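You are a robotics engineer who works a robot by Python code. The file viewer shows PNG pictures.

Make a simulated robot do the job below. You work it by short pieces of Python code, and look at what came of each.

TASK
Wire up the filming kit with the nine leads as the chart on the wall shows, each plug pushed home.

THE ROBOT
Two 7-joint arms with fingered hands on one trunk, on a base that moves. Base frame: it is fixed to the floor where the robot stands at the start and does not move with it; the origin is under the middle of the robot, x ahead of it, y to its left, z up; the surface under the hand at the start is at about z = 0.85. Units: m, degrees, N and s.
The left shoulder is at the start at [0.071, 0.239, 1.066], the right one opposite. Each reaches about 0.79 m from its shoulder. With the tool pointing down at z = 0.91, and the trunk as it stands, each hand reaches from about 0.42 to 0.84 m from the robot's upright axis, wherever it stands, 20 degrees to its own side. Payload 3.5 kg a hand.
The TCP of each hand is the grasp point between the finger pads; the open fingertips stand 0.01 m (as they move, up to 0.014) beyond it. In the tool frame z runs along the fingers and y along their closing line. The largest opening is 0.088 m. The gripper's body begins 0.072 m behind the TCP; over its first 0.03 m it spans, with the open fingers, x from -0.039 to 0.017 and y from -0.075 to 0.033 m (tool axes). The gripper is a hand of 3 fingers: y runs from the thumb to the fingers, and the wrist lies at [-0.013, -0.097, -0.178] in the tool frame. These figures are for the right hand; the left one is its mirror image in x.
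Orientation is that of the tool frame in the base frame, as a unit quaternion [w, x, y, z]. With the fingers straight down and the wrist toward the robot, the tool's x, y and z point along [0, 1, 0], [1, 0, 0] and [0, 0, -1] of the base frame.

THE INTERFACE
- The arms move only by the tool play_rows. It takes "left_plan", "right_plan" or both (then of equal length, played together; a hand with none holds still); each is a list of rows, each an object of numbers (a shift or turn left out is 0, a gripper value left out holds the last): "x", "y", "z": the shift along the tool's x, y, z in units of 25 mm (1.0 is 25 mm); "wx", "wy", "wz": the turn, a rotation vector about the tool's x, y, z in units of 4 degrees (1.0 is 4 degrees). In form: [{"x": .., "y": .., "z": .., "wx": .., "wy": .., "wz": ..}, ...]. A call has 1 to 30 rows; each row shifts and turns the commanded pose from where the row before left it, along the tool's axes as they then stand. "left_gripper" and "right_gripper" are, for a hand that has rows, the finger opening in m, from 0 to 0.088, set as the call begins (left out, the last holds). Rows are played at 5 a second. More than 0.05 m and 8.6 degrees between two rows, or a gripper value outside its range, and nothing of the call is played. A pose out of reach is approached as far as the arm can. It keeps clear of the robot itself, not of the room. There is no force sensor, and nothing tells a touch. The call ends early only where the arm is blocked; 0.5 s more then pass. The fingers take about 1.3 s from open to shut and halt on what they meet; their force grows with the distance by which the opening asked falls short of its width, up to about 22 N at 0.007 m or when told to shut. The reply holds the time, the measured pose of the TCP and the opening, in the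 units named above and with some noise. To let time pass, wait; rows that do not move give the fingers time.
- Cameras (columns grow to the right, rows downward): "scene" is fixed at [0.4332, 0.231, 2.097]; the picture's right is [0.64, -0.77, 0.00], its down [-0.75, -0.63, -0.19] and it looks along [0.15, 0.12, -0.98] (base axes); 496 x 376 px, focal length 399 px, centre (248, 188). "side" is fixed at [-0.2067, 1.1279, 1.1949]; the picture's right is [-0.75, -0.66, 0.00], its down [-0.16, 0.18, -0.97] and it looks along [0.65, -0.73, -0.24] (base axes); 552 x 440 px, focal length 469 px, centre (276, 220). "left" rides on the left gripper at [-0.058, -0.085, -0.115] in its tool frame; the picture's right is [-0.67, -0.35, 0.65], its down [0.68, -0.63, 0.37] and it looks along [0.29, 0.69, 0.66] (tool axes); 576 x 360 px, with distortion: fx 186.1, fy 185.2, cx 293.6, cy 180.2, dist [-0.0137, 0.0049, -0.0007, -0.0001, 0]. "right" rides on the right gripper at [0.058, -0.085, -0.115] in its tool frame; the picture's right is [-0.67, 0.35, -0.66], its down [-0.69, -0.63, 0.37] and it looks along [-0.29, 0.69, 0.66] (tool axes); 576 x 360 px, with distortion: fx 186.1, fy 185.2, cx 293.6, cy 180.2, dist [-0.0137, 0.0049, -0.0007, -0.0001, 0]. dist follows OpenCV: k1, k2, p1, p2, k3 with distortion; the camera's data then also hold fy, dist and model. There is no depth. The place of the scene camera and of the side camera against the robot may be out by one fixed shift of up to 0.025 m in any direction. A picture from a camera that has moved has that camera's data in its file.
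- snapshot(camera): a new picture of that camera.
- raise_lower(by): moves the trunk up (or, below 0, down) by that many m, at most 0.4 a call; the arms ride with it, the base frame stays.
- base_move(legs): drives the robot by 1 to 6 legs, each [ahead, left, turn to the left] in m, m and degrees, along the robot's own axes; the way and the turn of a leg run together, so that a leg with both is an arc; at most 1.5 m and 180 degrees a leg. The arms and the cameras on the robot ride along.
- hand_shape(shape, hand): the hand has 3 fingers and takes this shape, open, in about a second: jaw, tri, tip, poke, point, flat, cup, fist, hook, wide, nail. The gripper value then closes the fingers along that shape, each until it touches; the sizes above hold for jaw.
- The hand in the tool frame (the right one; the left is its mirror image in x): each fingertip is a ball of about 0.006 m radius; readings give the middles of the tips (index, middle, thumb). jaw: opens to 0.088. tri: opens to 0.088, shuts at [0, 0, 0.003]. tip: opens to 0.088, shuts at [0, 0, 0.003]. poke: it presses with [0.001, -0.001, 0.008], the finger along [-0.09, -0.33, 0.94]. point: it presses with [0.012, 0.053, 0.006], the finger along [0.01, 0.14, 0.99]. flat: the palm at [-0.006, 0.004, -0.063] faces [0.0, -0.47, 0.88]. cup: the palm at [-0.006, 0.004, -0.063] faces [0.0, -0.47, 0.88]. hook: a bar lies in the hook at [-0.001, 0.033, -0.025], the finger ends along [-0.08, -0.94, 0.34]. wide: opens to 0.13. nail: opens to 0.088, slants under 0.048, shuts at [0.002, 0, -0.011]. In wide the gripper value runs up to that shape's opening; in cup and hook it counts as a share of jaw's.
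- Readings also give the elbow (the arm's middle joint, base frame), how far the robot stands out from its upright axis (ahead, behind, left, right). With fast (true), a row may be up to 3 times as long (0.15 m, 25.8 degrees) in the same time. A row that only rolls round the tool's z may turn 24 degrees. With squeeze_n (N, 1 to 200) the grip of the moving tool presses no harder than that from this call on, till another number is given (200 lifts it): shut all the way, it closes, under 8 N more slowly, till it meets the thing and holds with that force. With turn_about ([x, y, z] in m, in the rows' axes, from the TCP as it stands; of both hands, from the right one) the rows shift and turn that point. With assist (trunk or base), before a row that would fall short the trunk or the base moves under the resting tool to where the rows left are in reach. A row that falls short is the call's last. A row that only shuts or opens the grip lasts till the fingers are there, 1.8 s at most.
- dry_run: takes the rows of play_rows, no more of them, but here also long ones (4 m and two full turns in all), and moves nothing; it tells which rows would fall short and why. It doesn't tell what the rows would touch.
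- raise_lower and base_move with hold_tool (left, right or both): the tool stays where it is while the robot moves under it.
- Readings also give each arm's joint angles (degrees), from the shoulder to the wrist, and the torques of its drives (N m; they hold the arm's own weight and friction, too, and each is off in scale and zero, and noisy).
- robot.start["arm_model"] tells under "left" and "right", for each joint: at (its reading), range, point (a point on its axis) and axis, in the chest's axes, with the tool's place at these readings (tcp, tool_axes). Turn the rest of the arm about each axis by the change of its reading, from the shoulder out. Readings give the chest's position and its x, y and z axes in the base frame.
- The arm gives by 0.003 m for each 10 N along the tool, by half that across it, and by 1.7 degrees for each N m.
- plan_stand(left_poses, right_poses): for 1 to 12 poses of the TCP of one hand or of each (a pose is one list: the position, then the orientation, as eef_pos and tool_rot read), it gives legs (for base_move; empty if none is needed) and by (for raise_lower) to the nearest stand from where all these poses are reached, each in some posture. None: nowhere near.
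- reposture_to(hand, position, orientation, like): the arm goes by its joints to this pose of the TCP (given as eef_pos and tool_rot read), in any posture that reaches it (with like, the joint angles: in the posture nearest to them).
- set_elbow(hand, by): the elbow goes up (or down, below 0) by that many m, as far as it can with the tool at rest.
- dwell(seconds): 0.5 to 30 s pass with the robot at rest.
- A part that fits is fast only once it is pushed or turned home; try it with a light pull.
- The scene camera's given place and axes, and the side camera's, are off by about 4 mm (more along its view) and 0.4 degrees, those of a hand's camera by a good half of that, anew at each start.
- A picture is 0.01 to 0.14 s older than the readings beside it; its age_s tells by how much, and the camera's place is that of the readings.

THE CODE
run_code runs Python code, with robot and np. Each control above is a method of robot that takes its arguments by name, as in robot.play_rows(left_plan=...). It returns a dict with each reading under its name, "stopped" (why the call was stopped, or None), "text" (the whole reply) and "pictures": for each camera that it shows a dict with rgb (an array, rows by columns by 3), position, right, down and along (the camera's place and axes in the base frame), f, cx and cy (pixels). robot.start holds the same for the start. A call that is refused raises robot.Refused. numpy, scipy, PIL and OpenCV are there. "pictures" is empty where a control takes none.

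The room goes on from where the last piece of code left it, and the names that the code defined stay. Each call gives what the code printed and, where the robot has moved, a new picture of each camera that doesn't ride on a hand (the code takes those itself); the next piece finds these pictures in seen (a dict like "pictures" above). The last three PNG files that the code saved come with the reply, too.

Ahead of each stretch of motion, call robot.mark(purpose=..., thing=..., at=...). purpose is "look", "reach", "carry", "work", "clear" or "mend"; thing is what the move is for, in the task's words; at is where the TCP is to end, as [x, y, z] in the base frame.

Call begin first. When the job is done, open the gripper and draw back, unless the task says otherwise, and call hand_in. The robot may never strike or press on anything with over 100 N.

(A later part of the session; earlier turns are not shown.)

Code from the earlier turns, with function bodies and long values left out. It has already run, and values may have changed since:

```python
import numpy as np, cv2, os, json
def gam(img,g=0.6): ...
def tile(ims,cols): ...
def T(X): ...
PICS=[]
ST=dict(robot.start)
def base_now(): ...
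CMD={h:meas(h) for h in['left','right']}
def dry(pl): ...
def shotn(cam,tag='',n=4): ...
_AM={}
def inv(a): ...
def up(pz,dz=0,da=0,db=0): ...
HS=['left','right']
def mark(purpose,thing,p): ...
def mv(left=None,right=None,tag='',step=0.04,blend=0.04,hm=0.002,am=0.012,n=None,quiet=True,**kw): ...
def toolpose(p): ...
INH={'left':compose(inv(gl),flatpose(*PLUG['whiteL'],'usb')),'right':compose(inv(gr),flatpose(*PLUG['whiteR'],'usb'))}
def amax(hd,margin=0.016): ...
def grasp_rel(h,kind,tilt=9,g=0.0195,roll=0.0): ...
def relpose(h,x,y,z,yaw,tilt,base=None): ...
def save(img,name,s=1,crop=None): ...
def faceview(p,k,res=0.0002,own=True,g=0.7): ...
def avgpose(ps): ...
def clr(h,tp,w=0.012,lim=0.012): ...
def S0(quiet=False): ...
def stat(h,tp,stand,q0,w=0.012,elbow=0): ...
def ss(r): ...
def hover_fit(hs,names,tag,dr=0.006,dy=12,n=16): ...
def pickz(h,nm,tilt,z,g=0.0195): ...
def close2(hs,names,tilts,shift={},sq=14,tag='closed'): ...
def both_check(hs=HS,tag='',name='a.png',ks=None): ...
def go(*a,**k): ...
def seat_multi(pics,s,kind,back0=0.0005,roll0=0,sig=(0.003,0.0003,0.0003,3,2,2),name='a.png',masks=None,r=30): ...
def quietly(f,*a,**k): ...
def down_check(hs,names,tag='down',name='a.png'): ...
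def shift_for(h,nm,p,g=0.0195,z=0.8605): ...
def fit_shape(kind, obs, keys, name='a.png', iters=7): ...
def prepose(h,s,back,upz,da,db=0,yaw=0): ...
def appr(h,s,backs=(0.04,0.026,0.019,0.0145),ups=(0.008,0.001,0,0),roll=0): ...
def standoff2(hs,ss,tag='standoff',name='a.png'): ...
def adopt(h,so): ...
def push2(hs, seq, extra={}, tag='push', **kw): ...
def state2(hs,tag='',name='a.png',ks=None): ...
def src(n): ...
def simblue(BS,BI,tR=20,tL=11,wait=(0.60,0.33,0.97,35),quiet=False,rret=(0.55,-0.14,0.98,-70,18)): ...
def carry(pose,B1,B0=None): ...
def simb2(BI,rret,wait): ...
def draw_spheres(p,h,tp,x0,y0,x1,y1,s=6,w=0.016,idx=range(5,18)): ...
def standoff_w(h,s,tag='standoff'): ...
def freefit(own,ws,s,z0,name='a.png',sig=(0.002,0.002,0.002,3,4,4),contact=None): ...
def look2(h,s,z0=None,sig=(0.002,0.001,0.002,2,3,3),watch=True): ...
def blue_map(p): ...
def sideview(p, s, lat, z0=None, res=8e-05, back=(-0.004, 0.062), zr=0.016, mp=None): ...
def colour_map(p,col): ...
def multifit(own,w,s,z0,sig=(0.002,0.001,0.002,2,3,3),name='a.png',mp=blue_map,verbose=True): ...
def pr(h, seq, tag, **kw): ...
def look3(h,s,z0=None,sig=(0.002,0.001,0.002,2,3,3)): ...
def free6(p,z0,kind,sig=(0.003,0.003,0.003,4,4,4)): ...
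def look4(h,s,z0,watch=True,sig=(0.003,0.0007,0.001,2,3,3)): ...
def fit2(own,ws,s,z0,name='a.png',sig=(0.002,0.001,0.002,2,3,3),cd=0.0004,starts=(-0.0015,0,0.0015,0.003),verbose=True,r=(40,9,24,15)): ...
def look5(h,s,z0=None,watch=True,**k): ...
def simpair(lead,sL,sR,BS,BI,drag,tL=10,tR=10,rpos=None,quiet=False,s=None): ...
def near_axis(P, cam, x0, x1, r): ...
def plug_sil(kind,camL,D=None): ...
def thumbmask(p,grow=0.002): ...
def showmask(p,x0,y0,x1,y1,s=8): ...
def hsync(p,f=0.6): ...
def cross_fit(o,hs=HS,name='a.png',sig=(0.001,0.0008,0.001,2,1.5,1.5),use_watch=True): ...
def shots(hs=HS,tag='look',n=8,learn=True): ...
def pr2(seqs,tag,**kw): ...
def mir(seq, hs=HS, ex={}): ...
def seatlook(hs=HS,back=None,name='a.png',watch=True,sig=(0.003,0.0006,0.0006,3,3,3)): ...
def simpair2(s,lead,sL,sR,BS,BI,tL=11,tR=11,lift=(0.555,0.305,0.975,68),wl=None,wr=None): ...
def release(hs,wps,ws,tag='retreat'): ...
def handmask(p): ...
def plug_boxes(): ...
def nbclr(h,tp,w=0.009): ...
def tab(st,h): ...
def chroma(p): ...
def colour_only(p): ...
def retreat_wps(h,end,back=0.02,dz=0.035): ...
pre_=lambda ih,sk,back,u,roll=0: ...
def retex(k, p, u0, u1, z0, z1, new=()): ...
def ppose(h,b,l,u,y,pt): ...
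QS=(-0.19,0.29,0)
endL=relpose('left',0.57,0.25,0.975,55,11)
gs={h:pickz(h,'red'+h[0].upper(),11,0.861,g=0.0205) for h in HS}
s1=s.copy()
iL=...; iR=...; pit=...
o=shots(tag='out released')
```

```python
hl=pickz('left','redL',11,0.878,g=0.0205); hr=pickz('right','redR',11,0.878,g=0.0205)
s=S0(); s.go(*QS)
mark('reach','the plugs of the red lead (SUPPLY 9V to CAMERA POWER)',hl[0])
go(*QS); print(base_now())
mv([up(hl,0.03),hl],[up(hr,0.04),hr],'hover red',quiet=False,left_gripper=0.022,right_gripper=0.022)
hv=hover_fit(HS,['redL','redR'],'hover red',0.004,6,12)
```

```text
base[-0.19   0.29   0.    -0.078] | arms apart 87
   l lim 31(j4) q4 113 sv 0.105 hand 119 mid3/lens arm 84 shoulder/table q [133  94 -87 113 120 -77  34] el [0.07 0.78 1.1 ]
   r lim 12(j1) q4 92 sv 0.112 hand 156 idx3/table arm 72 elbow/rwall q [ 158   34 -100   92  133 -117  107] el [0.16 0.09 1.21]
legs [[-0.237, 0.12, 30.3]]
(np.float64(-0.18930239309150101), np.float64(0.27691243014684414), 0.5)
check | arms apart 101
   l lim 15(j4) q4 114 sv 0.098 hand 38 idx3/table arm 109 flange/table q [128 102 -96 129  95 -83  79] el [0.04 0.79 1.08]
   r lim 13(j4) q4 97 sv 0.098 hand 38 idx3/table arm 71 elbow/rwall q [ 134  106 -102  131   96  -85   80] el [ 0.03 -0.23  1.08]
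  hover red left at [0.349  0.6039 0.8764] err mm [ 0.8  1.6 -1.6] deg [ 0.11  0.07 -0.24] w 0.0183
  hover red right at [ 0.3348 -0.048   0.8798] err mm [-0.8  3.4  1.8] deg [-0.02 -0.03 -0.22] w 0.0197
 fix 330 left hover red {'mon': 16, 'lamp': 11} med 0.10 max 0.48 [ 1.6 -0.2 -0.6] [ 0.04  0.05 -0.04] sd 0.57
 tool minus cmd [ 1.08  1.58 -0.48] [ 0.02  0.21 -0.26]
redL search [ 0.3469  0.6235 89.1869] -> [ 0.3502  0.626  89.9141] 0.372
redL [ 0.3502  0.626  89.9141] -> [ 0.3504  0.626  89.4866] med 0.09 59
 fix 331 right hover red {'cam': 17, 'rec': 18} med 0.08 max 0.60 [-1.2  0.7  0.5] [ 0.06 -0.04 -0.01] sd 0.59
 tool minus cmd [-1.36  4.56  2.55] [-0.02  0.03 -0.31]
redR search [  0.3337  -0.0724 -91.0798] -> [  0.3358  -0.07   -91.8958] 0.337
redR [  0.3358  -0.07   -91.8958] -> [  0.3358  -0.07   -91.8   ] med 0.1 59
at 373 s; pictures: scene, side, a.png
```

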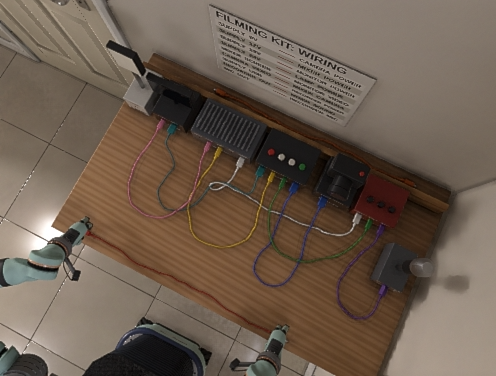

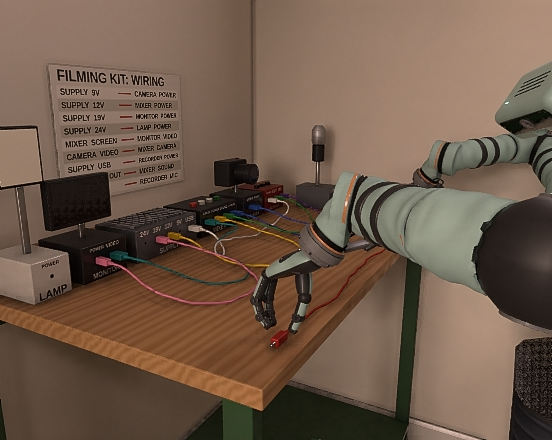

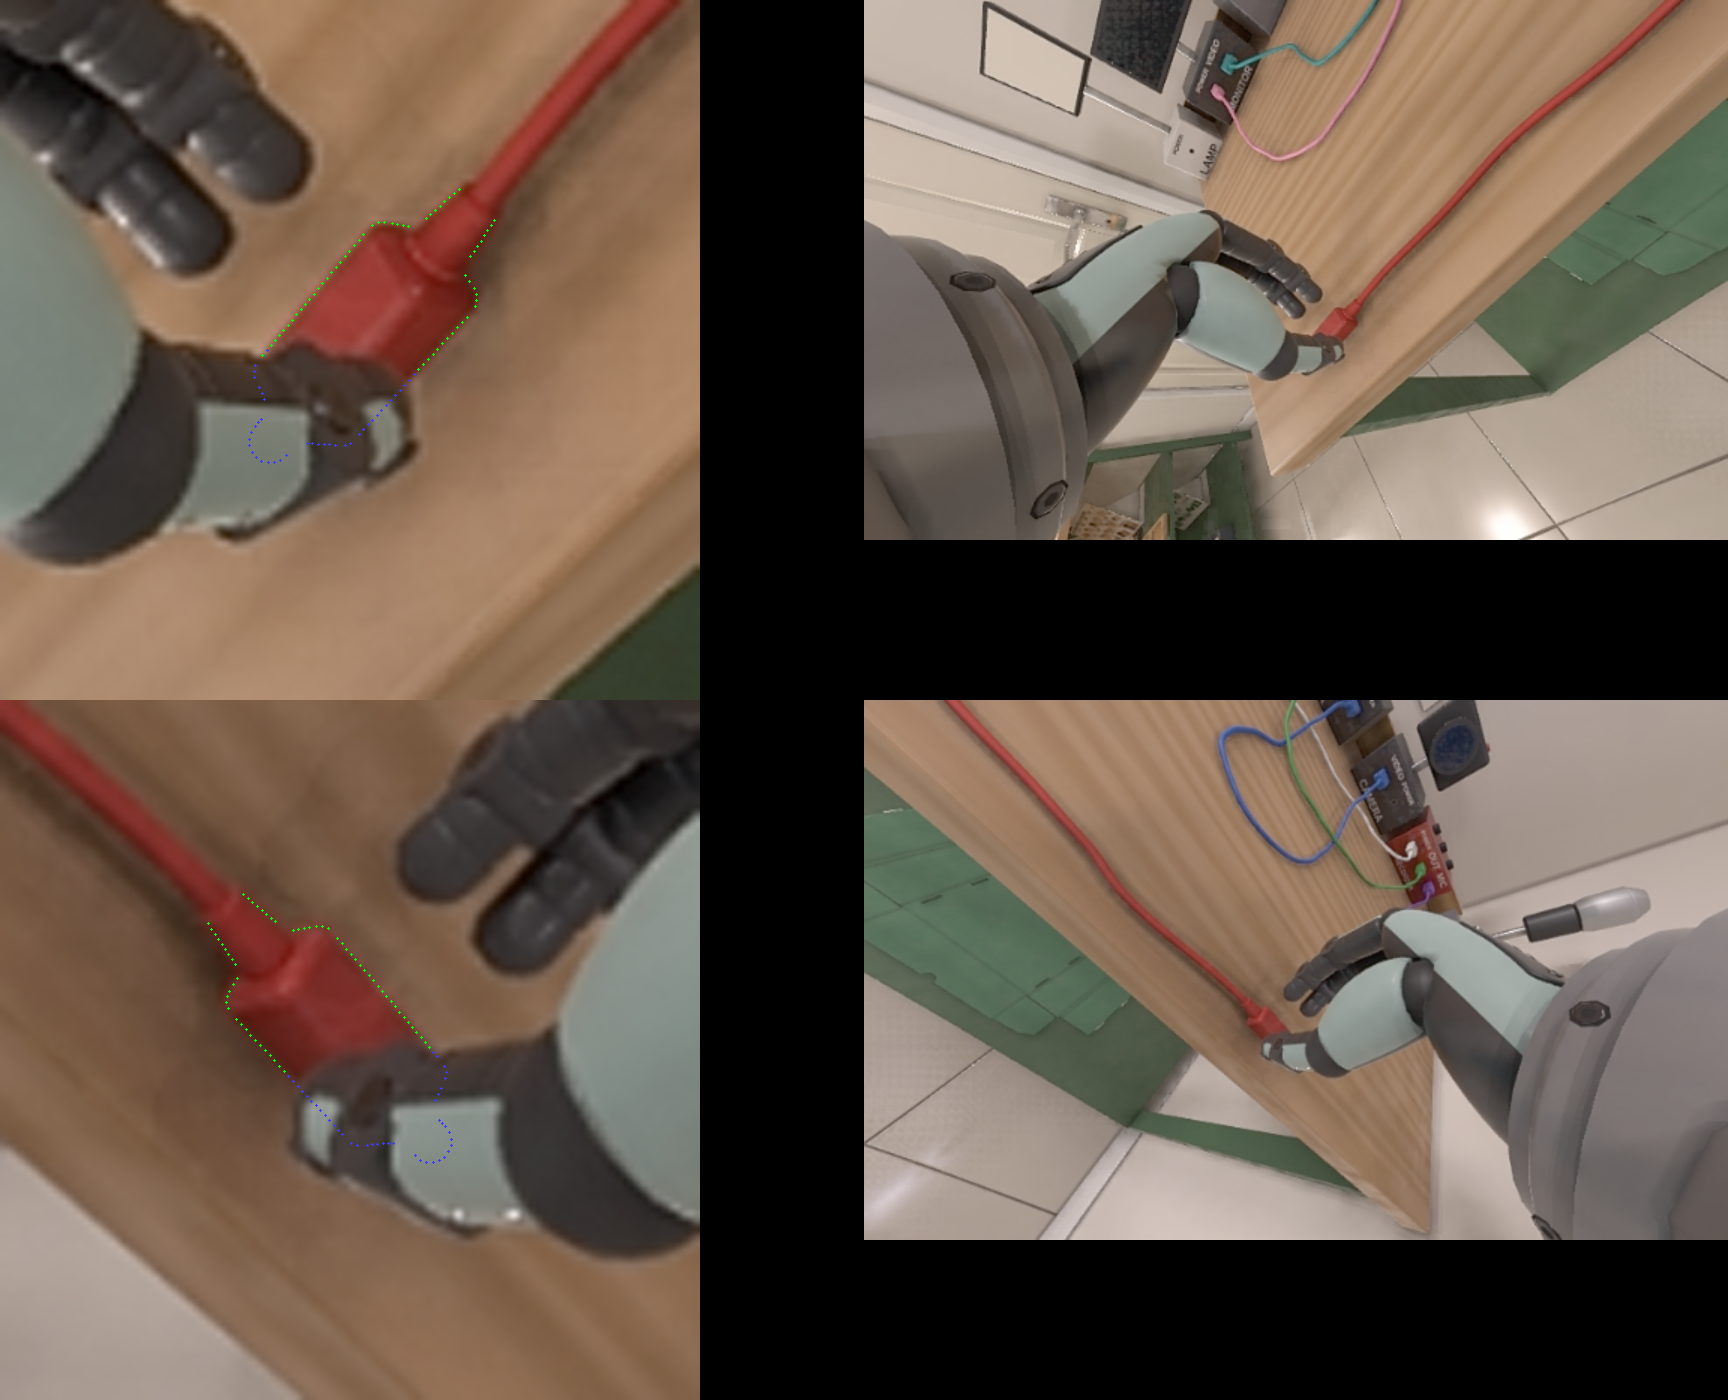

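```python
for h in HS: hsync(hv[h],0.7)
gl=pickz('left','redL',11,0.8628,g=0.021); gr=pickz('right','redR',12,0.8630,g=0.021)
mark('reach','the plugs of the red lead',gl[0])
mv([gl],[gr],'down red',step=0.012)
dn=down_check(HS,['redL','redR'])
```

```text
down red left at [0.3498 0.6047 0.8632] err mm [-1.9  0.2  0.4] deg [ 0.23 -0.34  0.16] w 0.0183
  down red right at [ 0.3376 -0.0504  0.8648] err mm [-0.5 -2.   1.8] deg [-0.07  0.1  -0.15] w 0.0197
 fix 332 left down {'mon': 16, 'lamp': 11} med 0.12 max 0.44 [ 2.3 -0.5 -0.6] [ 0.05  0.03 -0.05] sd 0.52
 tool minus cmd [ 0.57 -0.43 -0.31] [ 0.34 -0.24  0.04]
redL [ 0.3504  0.626  89.4866] -> [ 0.3504  0.6251 89.8195] med 0.09 50
   left tips [[-26.3, -19.1, -2.0], [-11.0, -19.4, 1.6], [-20.6, 16.5, 0.3]] tcp z 0.8625
 fix 333 right down {'cam': 17, 'rec': 18} med 0.14 max 0.26 [-0.5 -1.2  0.8] [-0.   -0.06 -0.06] sd 0.54
 tool minus cmd [-0.93 -0.1   0.91] [ 0.02  0.11 -0.13]
redR [  0.3358  -0.07   -91.8   ] -> [  0.3359  -0.0698 -91.7622] med 0.12 51
   right tips [[-26.4, 17.2, 0.6], [-11.4, 17.4, 2.8], [-20.0, -17.6, 2.3]] tcp z 0.8639
at 374 s; pictures: scene, side, a.png
```

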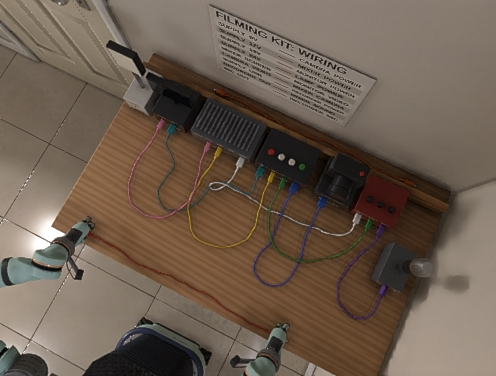

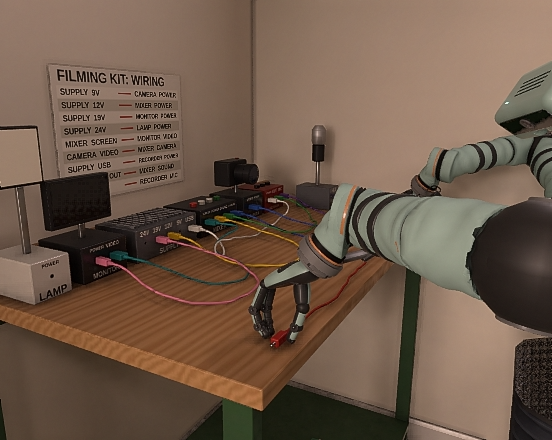

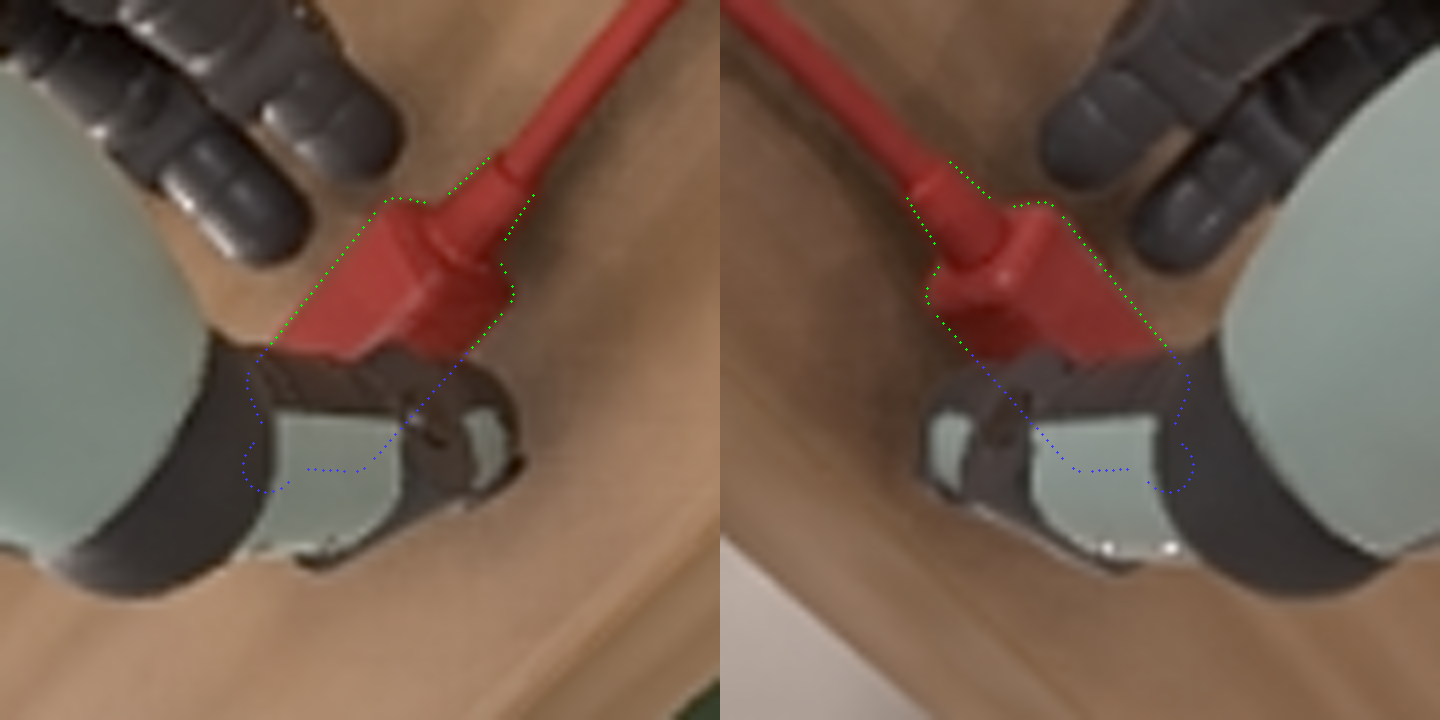

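```python
sh={h:shift_for(h,'red'+h[0].upper(),dn[h],g=0.021,z=0.8616) for h in HS}
print({h:np.round(T(v)*1000,1) for h,v in sh.items()})
cl=close2(HS,['redL','redR'],[11,12],sh,sq=12)
```

```text
{'left': array([-1.1, -0.5, -0.9]), 'right': array([-0.1,  0.3, -2.3])}
  close left at [0.3499 0.6035 0.8621] err mm [-0.6 -0.5  0.2] deg [ 0.23 -0.34  0.16] w 0.0075
  close right at [ 0.3381 -0.0497  0.8616] err mm [ 0.3 -1.6  0.9] deg [-0.16  0.03 -0.14] w 0.007
 joint left in hand [0.0206 0.0008 0.0065] rot [ 0.1 -0.5  0.6] cams differ [0. 0. 0.] med 0.13 44 sd [0.47 0.56 0.66] [1.9 1.5 1.2] tips [[-25.3, -8.9, -1.7], [-12.2, -9.9, 1.6], [-20.8, 10.7, 1.1]]
  plug z over table 7.0, tool-cmd [ 1.7 -0.4  0.1]
 joint right in hand [-0.0198  0.0007  0.007 ] rot [ 0.4  0.6 -1.9] cams differ [0. 0. 0.] med 0.14 45 sd [0.45 0.56 0.66] [1.9 1.5 1.2] tips [[-25.9, 8.9, -1.6], [-10.3, 9.8, 1.1], [-20.3, -11.3, -0.3]]
  plug z over table 6.4, tool-cmd [-0.3 -0.8  1.2]
at 375 s; pictures: scene, side, b.png
```

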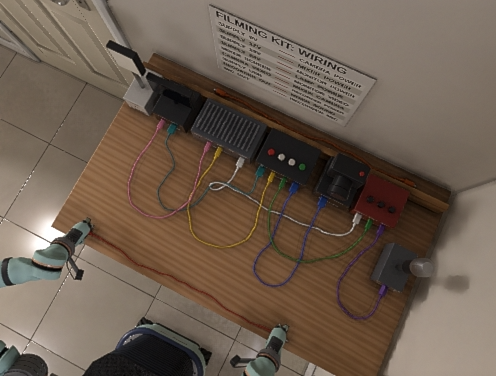

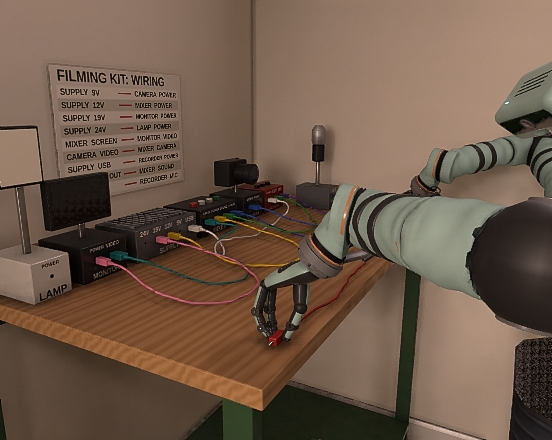

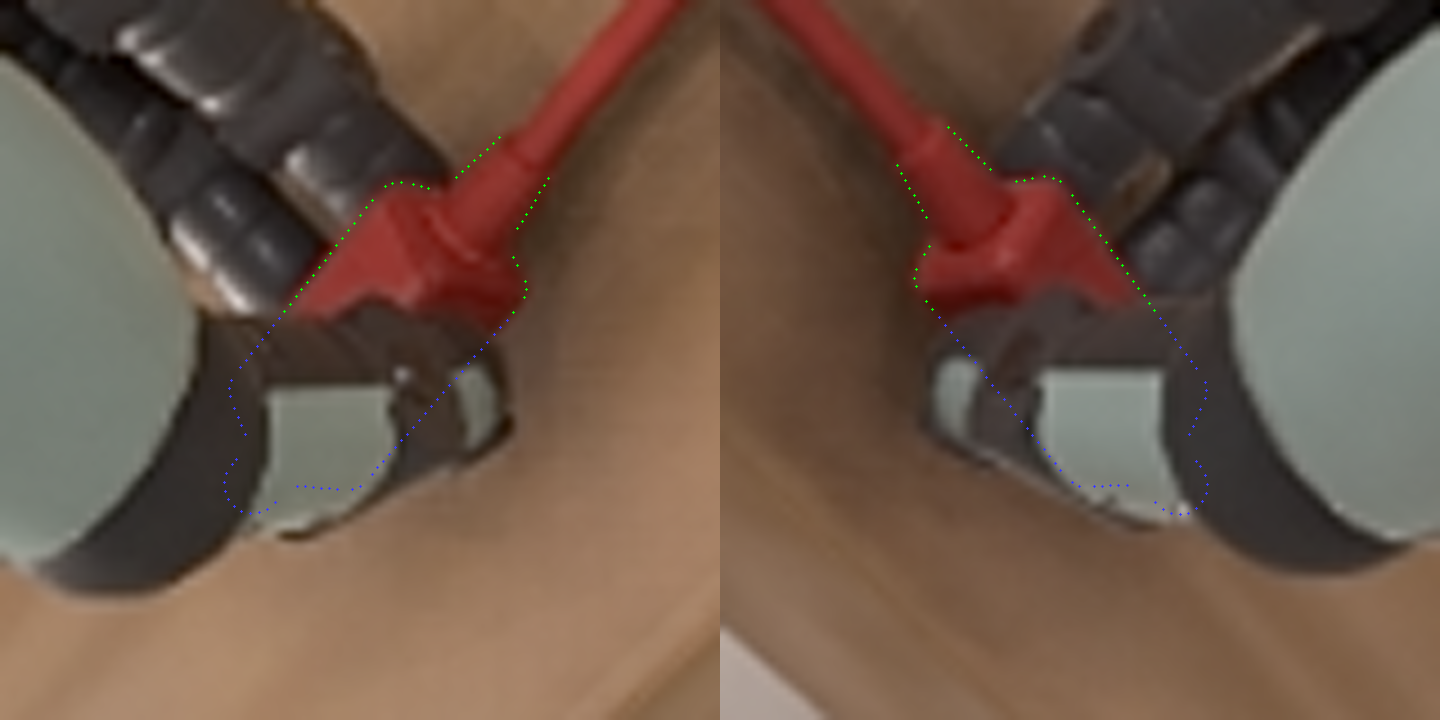

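```python
SS={'left':'sup 9V','right':'cam POWER'}; ROLL={'left':-4,'right':7}
QI=(0.056,0.265,0)
lL=relpose('left',0.56,0.305,0.99,72,11); lR=relpose('right',0.56,-0.315,0.99,-72,12)
s=S0(); s.move([up(CMD['left'],0.04,0,-0.003),lL],[up(CMD['right'],0.04,0,0.003),lR],'lift'); s.go(*QI)
s.move([ppose('left',50,0,25,0,0),ppose('left',-2,0,0,0,-2)],[ppose('right',50,0,25,0,-1),ppose('right',-2,0,0,0,-3)],'ins')
mark('carry','the red lead to SUPPLY 9V and CAMERA POWER',ppose('left',50,0,25,0,0)[0])
mv([up(CMD['left'],0.04,0,-0.003),lL],[up(CMD['right'],0.04,0,0.003),lR],'lift red')
sd_=shotn('side','red lifted'); save(cv2.resize(gam(sd_),None,fx=2,fy=2),'b.png')
```

```text
lift | arms apart 331
   l lim 16(j4) q4 113 sv 0.098 hand 40 idx3/table arm 110 flange/table q [135  98 -86 113 118 -88  51] el [0.05 0.77 1.1 ]
   r lim 13(j4) q4 113 sv 0.098 hand 41 idx3/table arm 74 elbow/rwall q [140 100 -92 113 117 -86  48] el [ 0.05 -0.22  1.1 ]
base[ 0.056  0.265  0.    -0.078] | arms apart 331
   l lim 31(j4) q4 113 sv 0.111 hand 137 mid3/mon arm 102 shoulder/table q [135  98 -86 113 118 -88  51] el [0.3  0.76 1.1 ]
   r lim 30(j1) q4 113 sv 0.113 hand 102 mid3/lens arm 71 elbow/rwall q [140 100 -92 113 117 -86  48] el [ 0.29 -0.23  1.1 ]
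ins | arms apart 278
   l lim 22(j5) q4 66 sv 0.073 hand 3 mid2/sup arm 48 flange/sup q [113  50 -71  66 141 -74 -36] el [0.48 0.6  1.03]
   r lim 4(j5) q4 56 sv 0.062 hand 4 mid/cam arm 30 fa1/michead q [  97   69  -54   56  157 -100  -55] el [ 0.43 -0.17  1.  ]
  lift red left at [0.3673 0.5861 0.9901] err mm [-0.9 -0.7  0.1] deg [ 0.2  -0.04  0.3 ] w 0.0068
  lift red right at [ 0.3735 -0.0343  0.9891] err mm [-0.  -1.1 -0.9] deg [-0.07 -0.16  0.1 ] w 0.0061
at 377 s; pictures: scene, side, b.png
```

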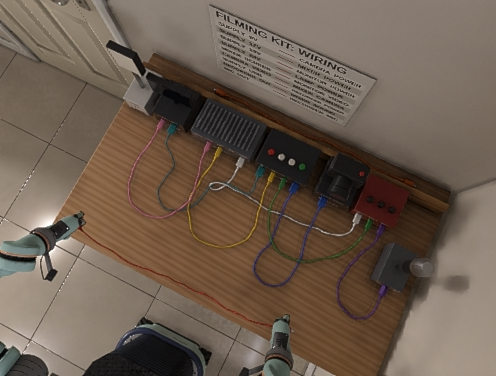

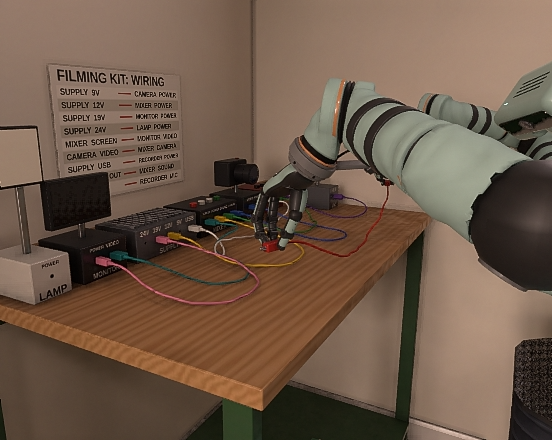

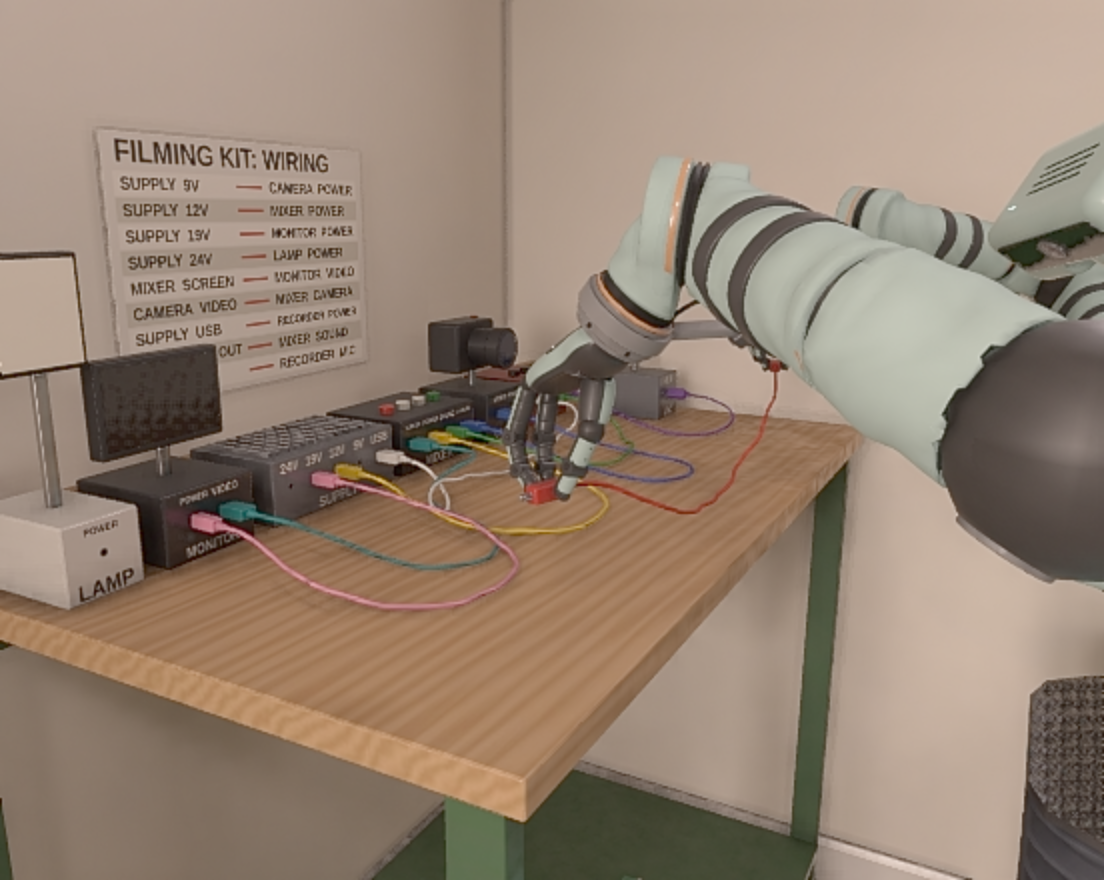

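```python
go(*QI); print(base_now())
bc=both_check(tag='red carried')
s=S0(); s.move([ppose('left',50,0,25,0,0),ppose('left',-2,0,0,0,-2)],[ppose('right',50,0,25,0,-1),ppose('right',-2,0,0,0,-3)],'ins')
```

```text
legs [[0.245, -0.013, -0.5]]
(np.float64(0.05881784054163396), np.float64(0.2683031524861736), 0.20000000000000107)
 fix 337 left red carried {'sup': 15, 'mon': 10} med 0.09 max 0.22 [-1.8 -0.4 -0.3] [-0.03  0.01  0.03] sd 0.35
 tool minus cmd [-1.73  0.27 -0.32] [-0.01 -0.08  0.09]
 joint left in hand [0.0201 0.0008 0.0063] rot [ 0.3 -0.7 -0.9] cams differ [0. 0. 0.] med 0.11 46 sd [0.44 0.56 0.66] [1.9 1.5 1.2] tips [[-24.9, -9.4, -2.3], [-11.5, -10.0, 1.7], [-21.7, 11.0, -0.7]]
 fix 338 right red carried {'mix': 18, 'cam': 12} med 0.08 max 0.27 [ 0.6  0.4 -0.1] [-0.07 -0.01  0.08] sd 0.34
 tool minus cmd [ 1.34  0.78 -1.15] [-0.18  0.1   0.12]
 joint right in hand [-0.02    0.0007  0.0072] rot [-0.3  0.1  0.2] cams differ [0. 0. 0.] med 0.12 44 sd [0.45 0.56 0.66] [1.9 1.5 1.2] tips [[-24.8, 9.6, -0.7], [-12.5, 9.0, 1.0], [-20.6, -11.2, -0.3]]
ins | arms apart 278
   l lim 21(j5) q4 67 sv 0.073 hand 2 mid2/sup arm 48 flange/sup q [114  50 -74  67 143 -72 -36] el [0.49 0.6  1.03]
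   r lim 3(j5) q4 58 sv 0.064 hand 4 mid/cam arm 29 fa1/michead q [ 96  71 -54  58 157 -99 -55] el [ 0.43 -0.17  1.  ]
at 381 s; pictures: scene, side, a.png
```

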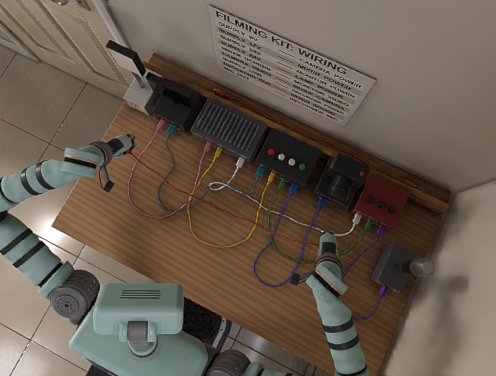

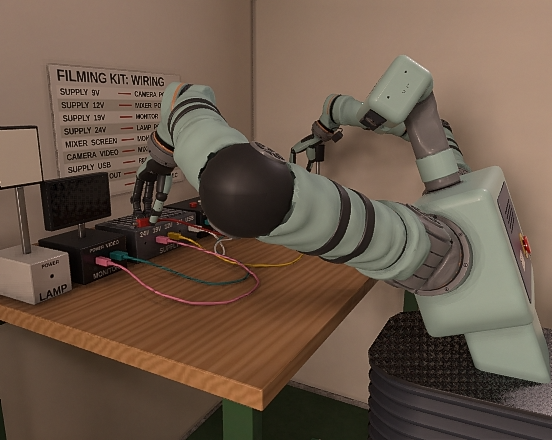

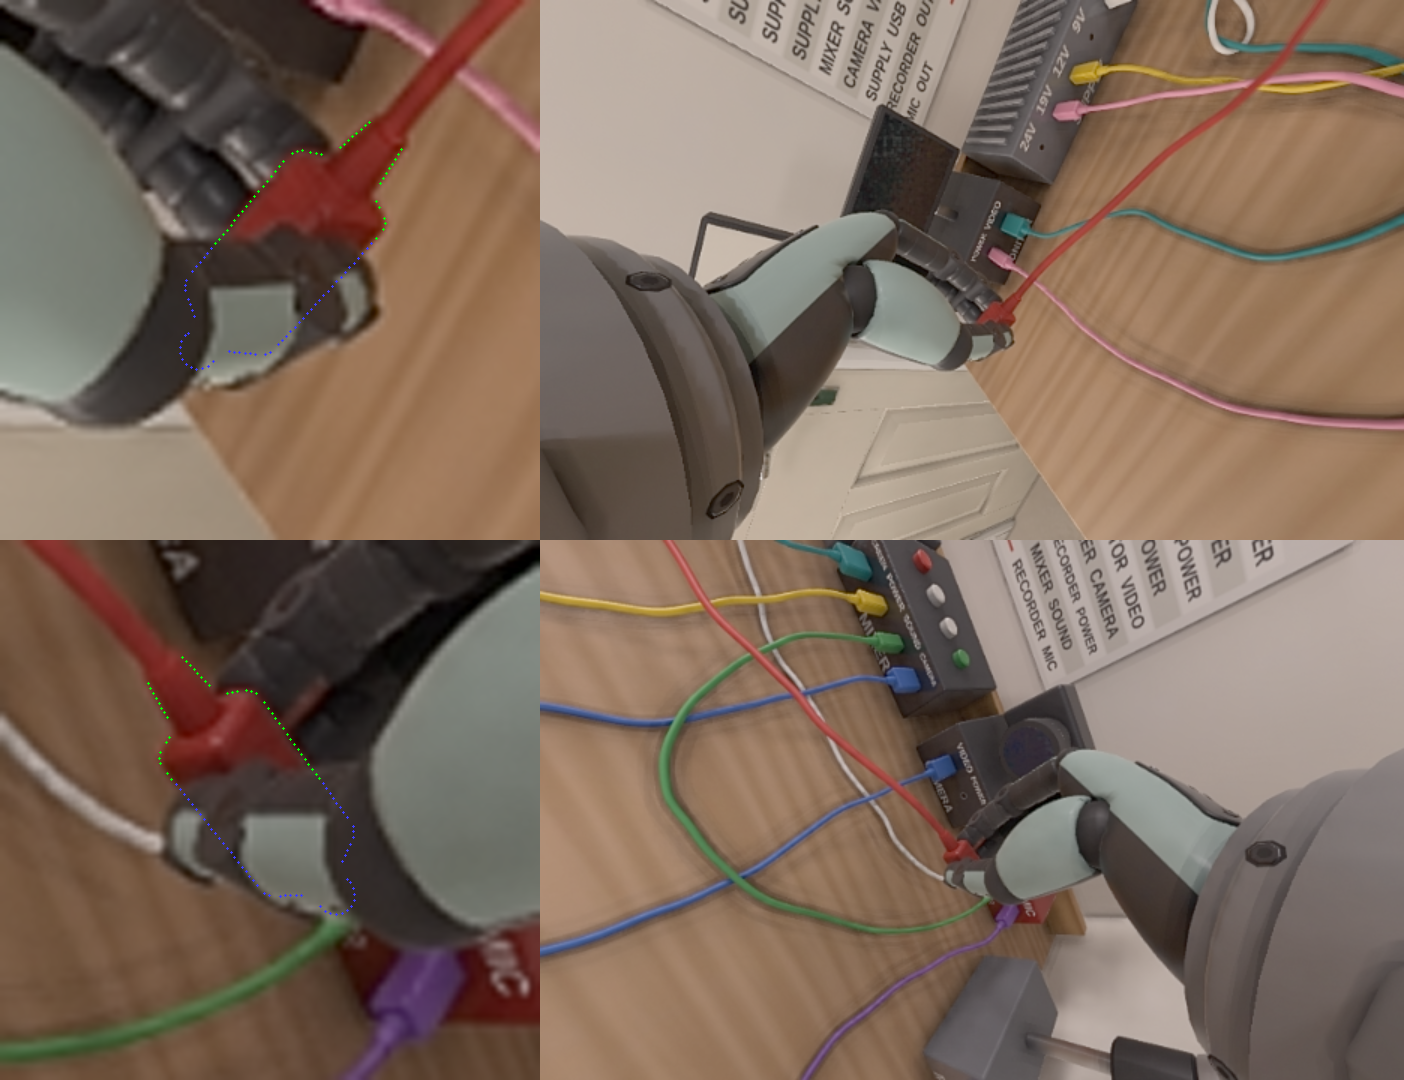

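```python
for h in HS: hsync(bc[h],1.0)
mv([ppose('left',50,0,25,0,0)],[ppose('right',50,0,25,0,-1)],'pre red',quiet=False)
print(np.round(ST['right_joint angles']),T(np.array(ST['right_elbow'])))
o=both_check(tag='red pre',name='b.png')
cf=cross_fit(o)
save(np.vstack([faceview(o['left'],'sup',0.00022),faceview(o['right'],'cam',0.00013)]),'c.png')
```

```text
check | arms apart 278
   l lim 21(j5) q4 82 sv 0.084 hand 54 mid2/sup arm 91 ua3/table q [117  58 -75  82 143 -70 -27] el [0.47 0.63 1.06]
   r lim 3(j5) q4 74 sv 0.076 hand 53 mid3/lens arm 34 fa1/michead q [ 94  81 -52  74 160 -96 -48] el [ 0.39 -0.2   1.01]
  pre red left at [0.6939 0.3168 0.9185] err mm [ 1.2 -1.3 -0.9] deg [0.02 0.13 0.18] w 0.0082
  pre red right at [ 0.6893 -0.0378  0.9202] err mm [-2.5 -0.4  1.4] deg [ 0.17 -0.07 -0.18] w 0.0059
[103.  84. -66.  75. 165. -91. -54.] [ 0.3819 -0.2044  1.0278]
 fix 339 left red pre {'sup': 9} med 0.03 max 0.07 [-0.5  1.9  0.3] [ 0.04 -0.02  0.02] sd 0.27
 tool minus cmd [ 1.76  1.36 -0.97] [0.03 0.05 0.31]
 joint left in hand [0.0201 0.0009 0.0059] rot [ 0.  -0.1 -0.8] cams differ [0. 0. 0.] med 0.08 46 sd [0.46 0.56 0.66] [1.9 1.5 1.2] tips [[-24.7, -9.7, -2.7], [-11.3, -10.1, 1.3], [-21.8, 10.8, -1.1]]
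 fix 340 right red pre {'cam': 8, 'rec': 1} med 0.04 max 0.52 [-0.1  0.1 -0.2] [ 0.05  0.02 -0.03] sd 0.34
 tool minus cmd [ 0.29 -0.82  1.14] [ 0.24 -0.08 -0.18]
 joint right in hand [-0.0196  0.0008  0.0067] rot [-0.1 -0.8  1. ] cams differ [0. 0. 0.] med 0.12 46 sd [0.44 0.56 0.66] [1.9 1.5 1.2] tips [[-24.8, 9.9, -1.4], [-11.8, 9.0, 0.8], [-20.3, -11.0, -0.4]]
left sup 9V
 in socket frame: face [-48.4   1.5  24.5] tip [-39.3   1.4  24.5] mm, turn(roll,pitch,yaw) [-3.9 -0.  -0.6]
  med 0.08 n 46 sd [0.45 0.56 0.6 ] [1.9 1.2 0.9] cams differ [0. 0. 0.] tips [[-24.6, -9.8, -2.8], [-11.2, -10.2, 1.2], [-21.7, 10.7, -1.2]]
 in socket frame: face [-47.8   1.   24.1] tip [-38.7   1.   24.2] mm, turn(roll,pitch,yaw) [-3.1 -1.  -0. ]
  med 0.20 n 117 sd [0.24 0.37 0.34] [1.8 0.5 0.6] cams differ [ 0.2 -0.1 -0.1] tips [[-25.3, -9.1, -1.8], [-11.9, -9.6, 2.0], [-22.2, 11.4, -0.5]]
right cam POWER
 in socket frame: face [-50.3  -0.8  26.7] tip [-41.2  -0.6  27. ] mm, turn(roll,pitch,yaw) [ 7.2 -2.1  1. ]
  med 0.13 n 47 sd [0.44 0.56 0.59] [1.9 1.1 0.9] cams differ [0. 0. 0.] tips [[-24.7, 9.9, -1.4], [-11.8, 9.0, 0.7], [-20.3, -11.0, -0.5]]
 in socket frame: face [-49.7   0.1  26. ] tip [-40.6   0.2  26.4] mm, turn(roll,pitch,yaw) [ 7.  -2.7  0.6]
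  med 0.18 n 130 sd [0.25 0.38 0.35] [1.8 0.5 0.6] cams differ [-0.1  0.1 -0.4] tips [[-25.4, 9.0, -0.3], [-12.4, 8.2, 1.7], [-20.9, -11.8, 0.5]]
at 384 s; pictures: scene, side, b.png, a.png, c.png
```

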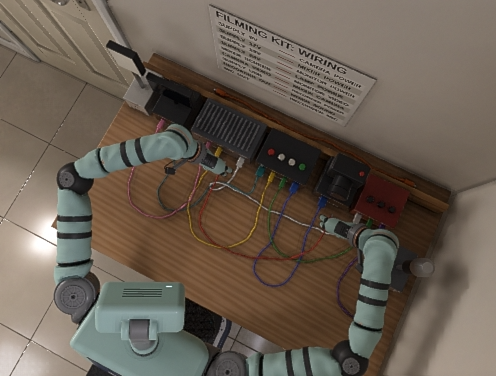

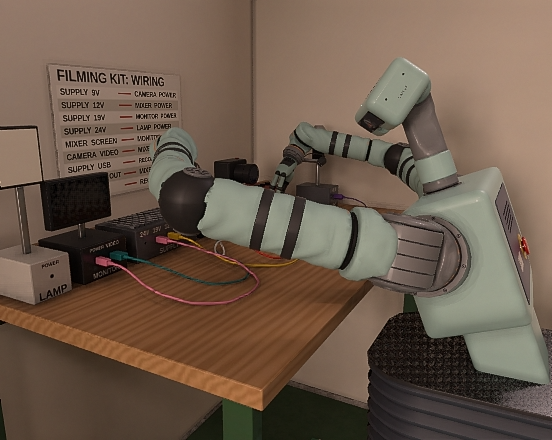

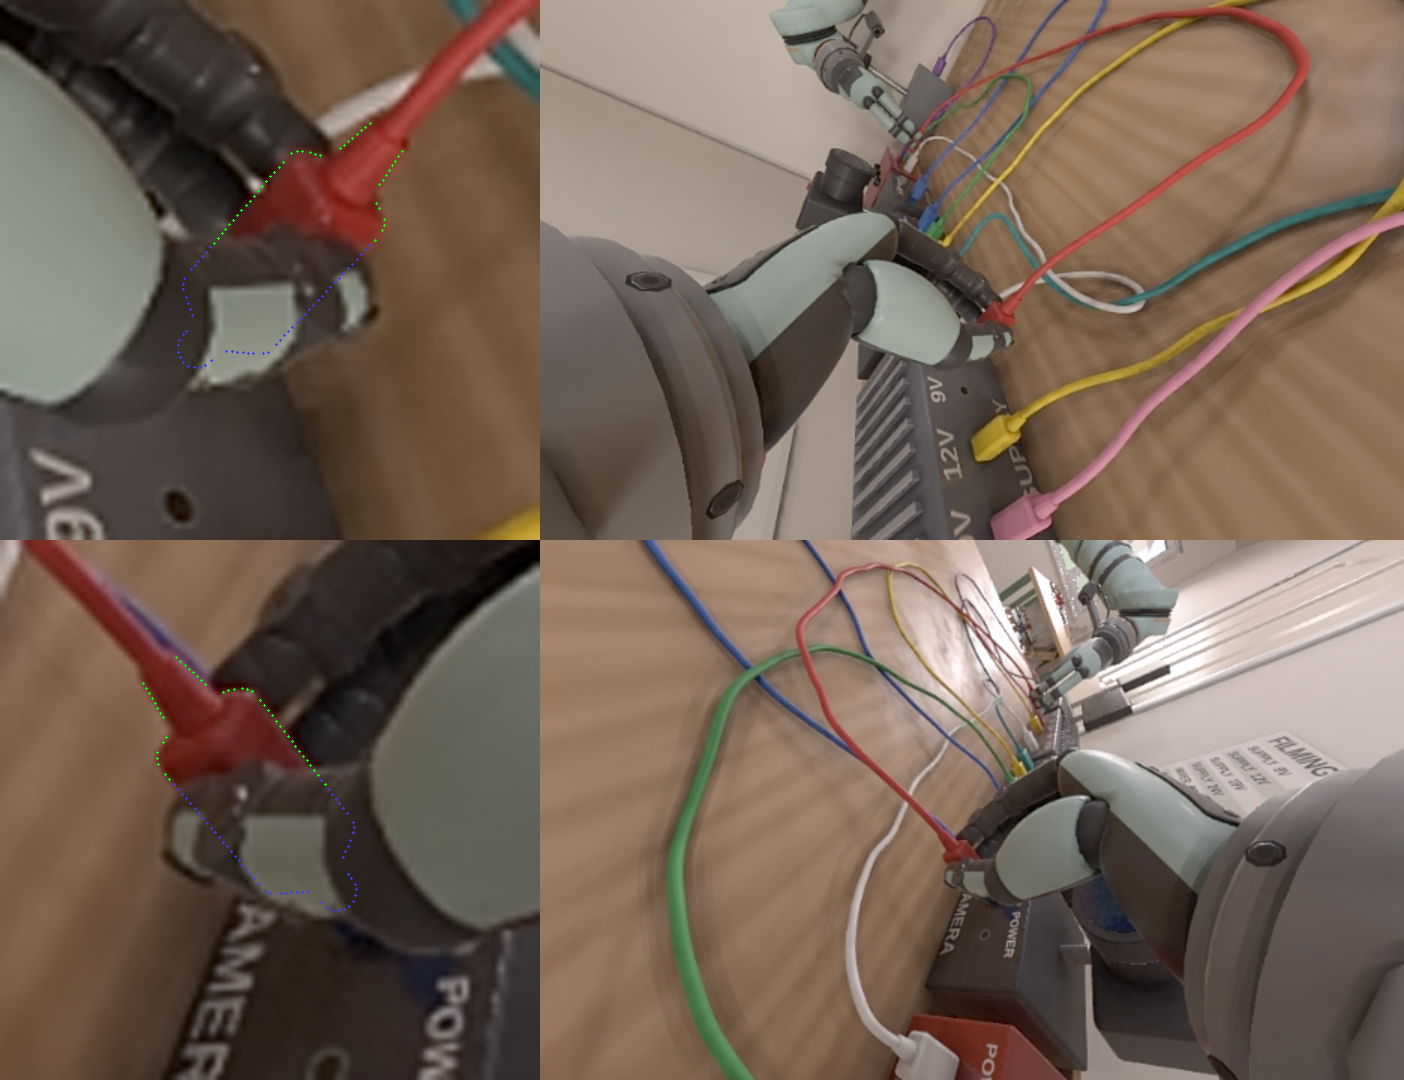

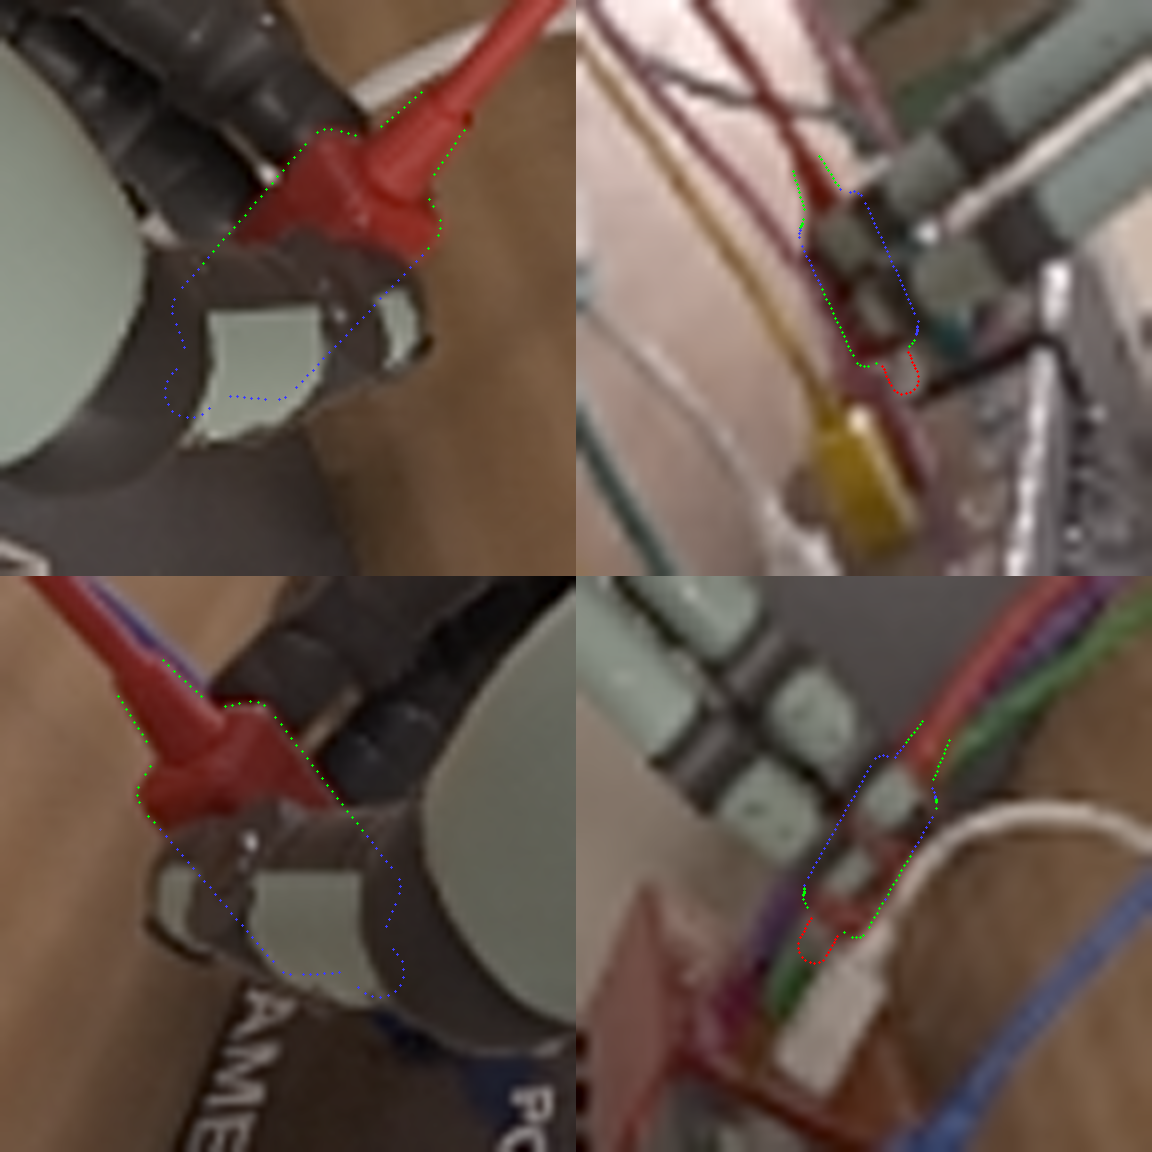

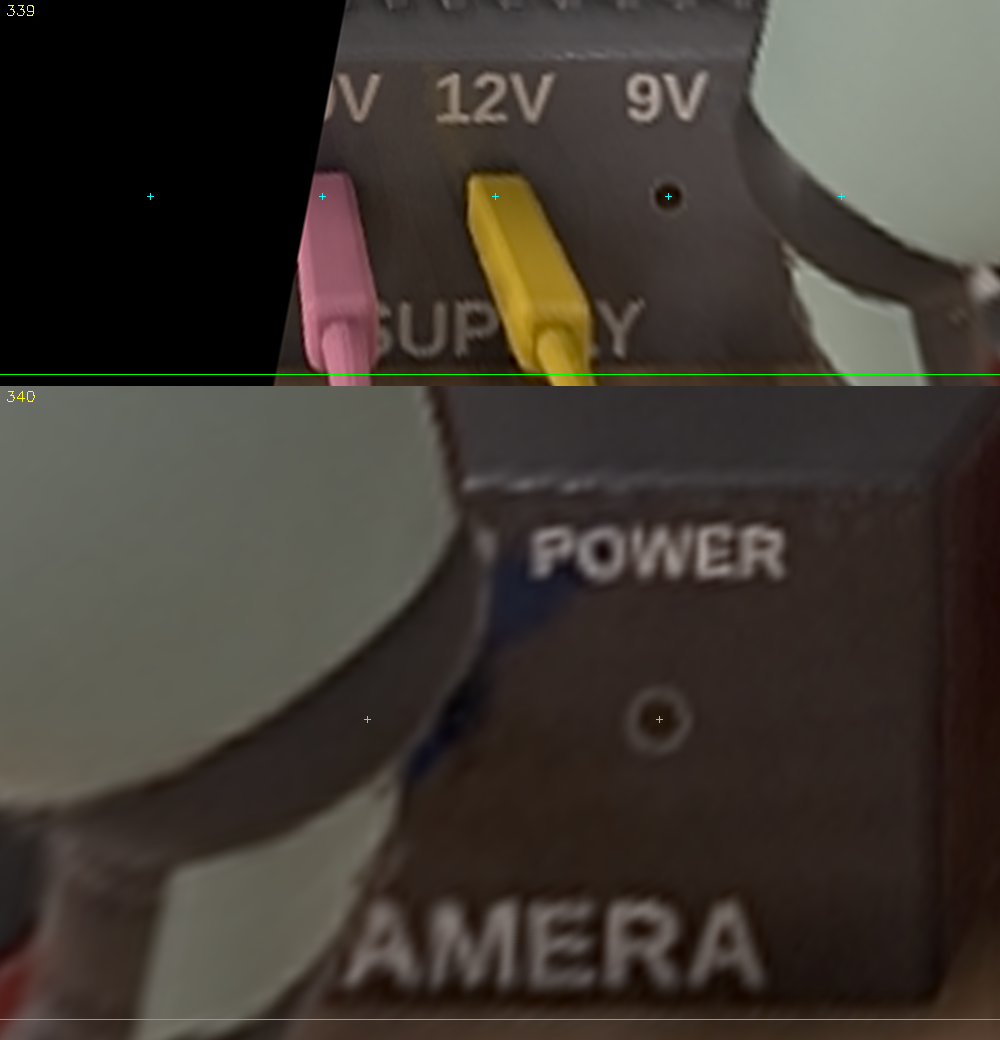

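```python
print(_AM['right'][5].tolist()); print(robot.start['arm_model']['right']['joints'][4] if 'joints' in robot.start['arm_model']['right'] else robot.start['arm_model']['right'])
INH['left']=avgpose([cf['left'][0]]+[cf['left'][1]]*2)
INH['right']=avgpose([cf['right'][0]]+[cf['right'][1]]*2)
print(dry({'right':[ppose('right',*r) for r in[(34,0,7,0,-1),(24,0,1,0,-1.5),(13.5,0,0,0,-1.5),(-7,-2,-2,1,-4)]]})['text'])
for r in[(13.5,0,0,0,-1.5),(0,0,0,0,-3),(-2,0,0,0,-3)]:
    tp=ppose('right',*r); print(r,clr('right',tp,0.008,0.012),nbclr('right',tp))
tp=ppose('left',-1,0,0,0,-1); print(nbclr('left',tp))
```

```text
[[-66.0, 170.0], [-23.0, 147.0], [-147.0, 147.0], [2.0, 144.0], [-164.0, 164.0], [-164.0, 164.0], [-172.0, 172.0]]
{'at': [152.68, 37.04, -87.44, 85.02, -109.64, 105.29, -133.6], 'range': [[-66.0, 170.0], [-23.0, 147.0], [-147.0, 147.0], [2.0, 144.0], [-164.0, 164.0], [-164.0, 164.0], [-172.0, 172.0]], 'point': [[0.037, -0.175, 0.0004], [0.0461, -0.2313, 0.0362], [0.0848, -0.2384, 0.1175], [0.1787, -0.2263, 0.3081], [0.2047, -0.1412, 0.3439], [0.2343, 0.0497, 0.3653], [0.2771, 0.0498, 0.3308]], 'axis': [[-0.0004, -0.9559, 0.2938], [0.8897, -0.1345, -0.4364], [0.4294, -0.0788, 0.8997], [-0.8957, 0.0902, 0.4354], [0.1523, 0.9822, 0.1099], [-0.0039, 0.5994, -0.8005], [0.7793, 0.0027, -0.6266]], 'slides': [False, False, False, False, False, False, False], 'tcp': [0.3718, 0.0629, 0.2167], 'tool_axes': [[-0.0012, 1.0, 0.0028], [0.9694, 0.0005, 0.2453], [0.2453, 0.003, -0.9694]]}
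every row is in reach
right fingertips at the last pose, as now bent (base frame): [[0.729, 0.147, 0.889], [0.742, 0.15, 0.891], [0.739, 0.129, 0.888]]
(13.5, 0, 0, 0, -1.5) [] (np.float64(7.2), 'mid2', 'cam VIDEO')
(0, 0, 0, 0, -3) [('mid', 'cam', 6.2), ('mid2', 'cam', 5.9), ('mid3', 'cam', 6.9), ('kn2', 'lens', 7.9), ('palm', 'lens', 11.7)] (np.float64(4.3), 'idx2', 'cam VIDEO')
(-2, 0, 0, 0, -3) [('mid', 'cam', 4.2), ('thb', 'cam', 11.8), ('mid2', 'cam', 3.9), ('mid3', 'cam', 4.9), ('kn2', 'lens', 5.9), ('palm', 'lens', 9.7)] (np.float64(4.3), 'idx2', 'cam VIDEO')
(np.float64(4.8), 'thb2', 'sup 12V')
at 384 s; pictures: scene, side
```

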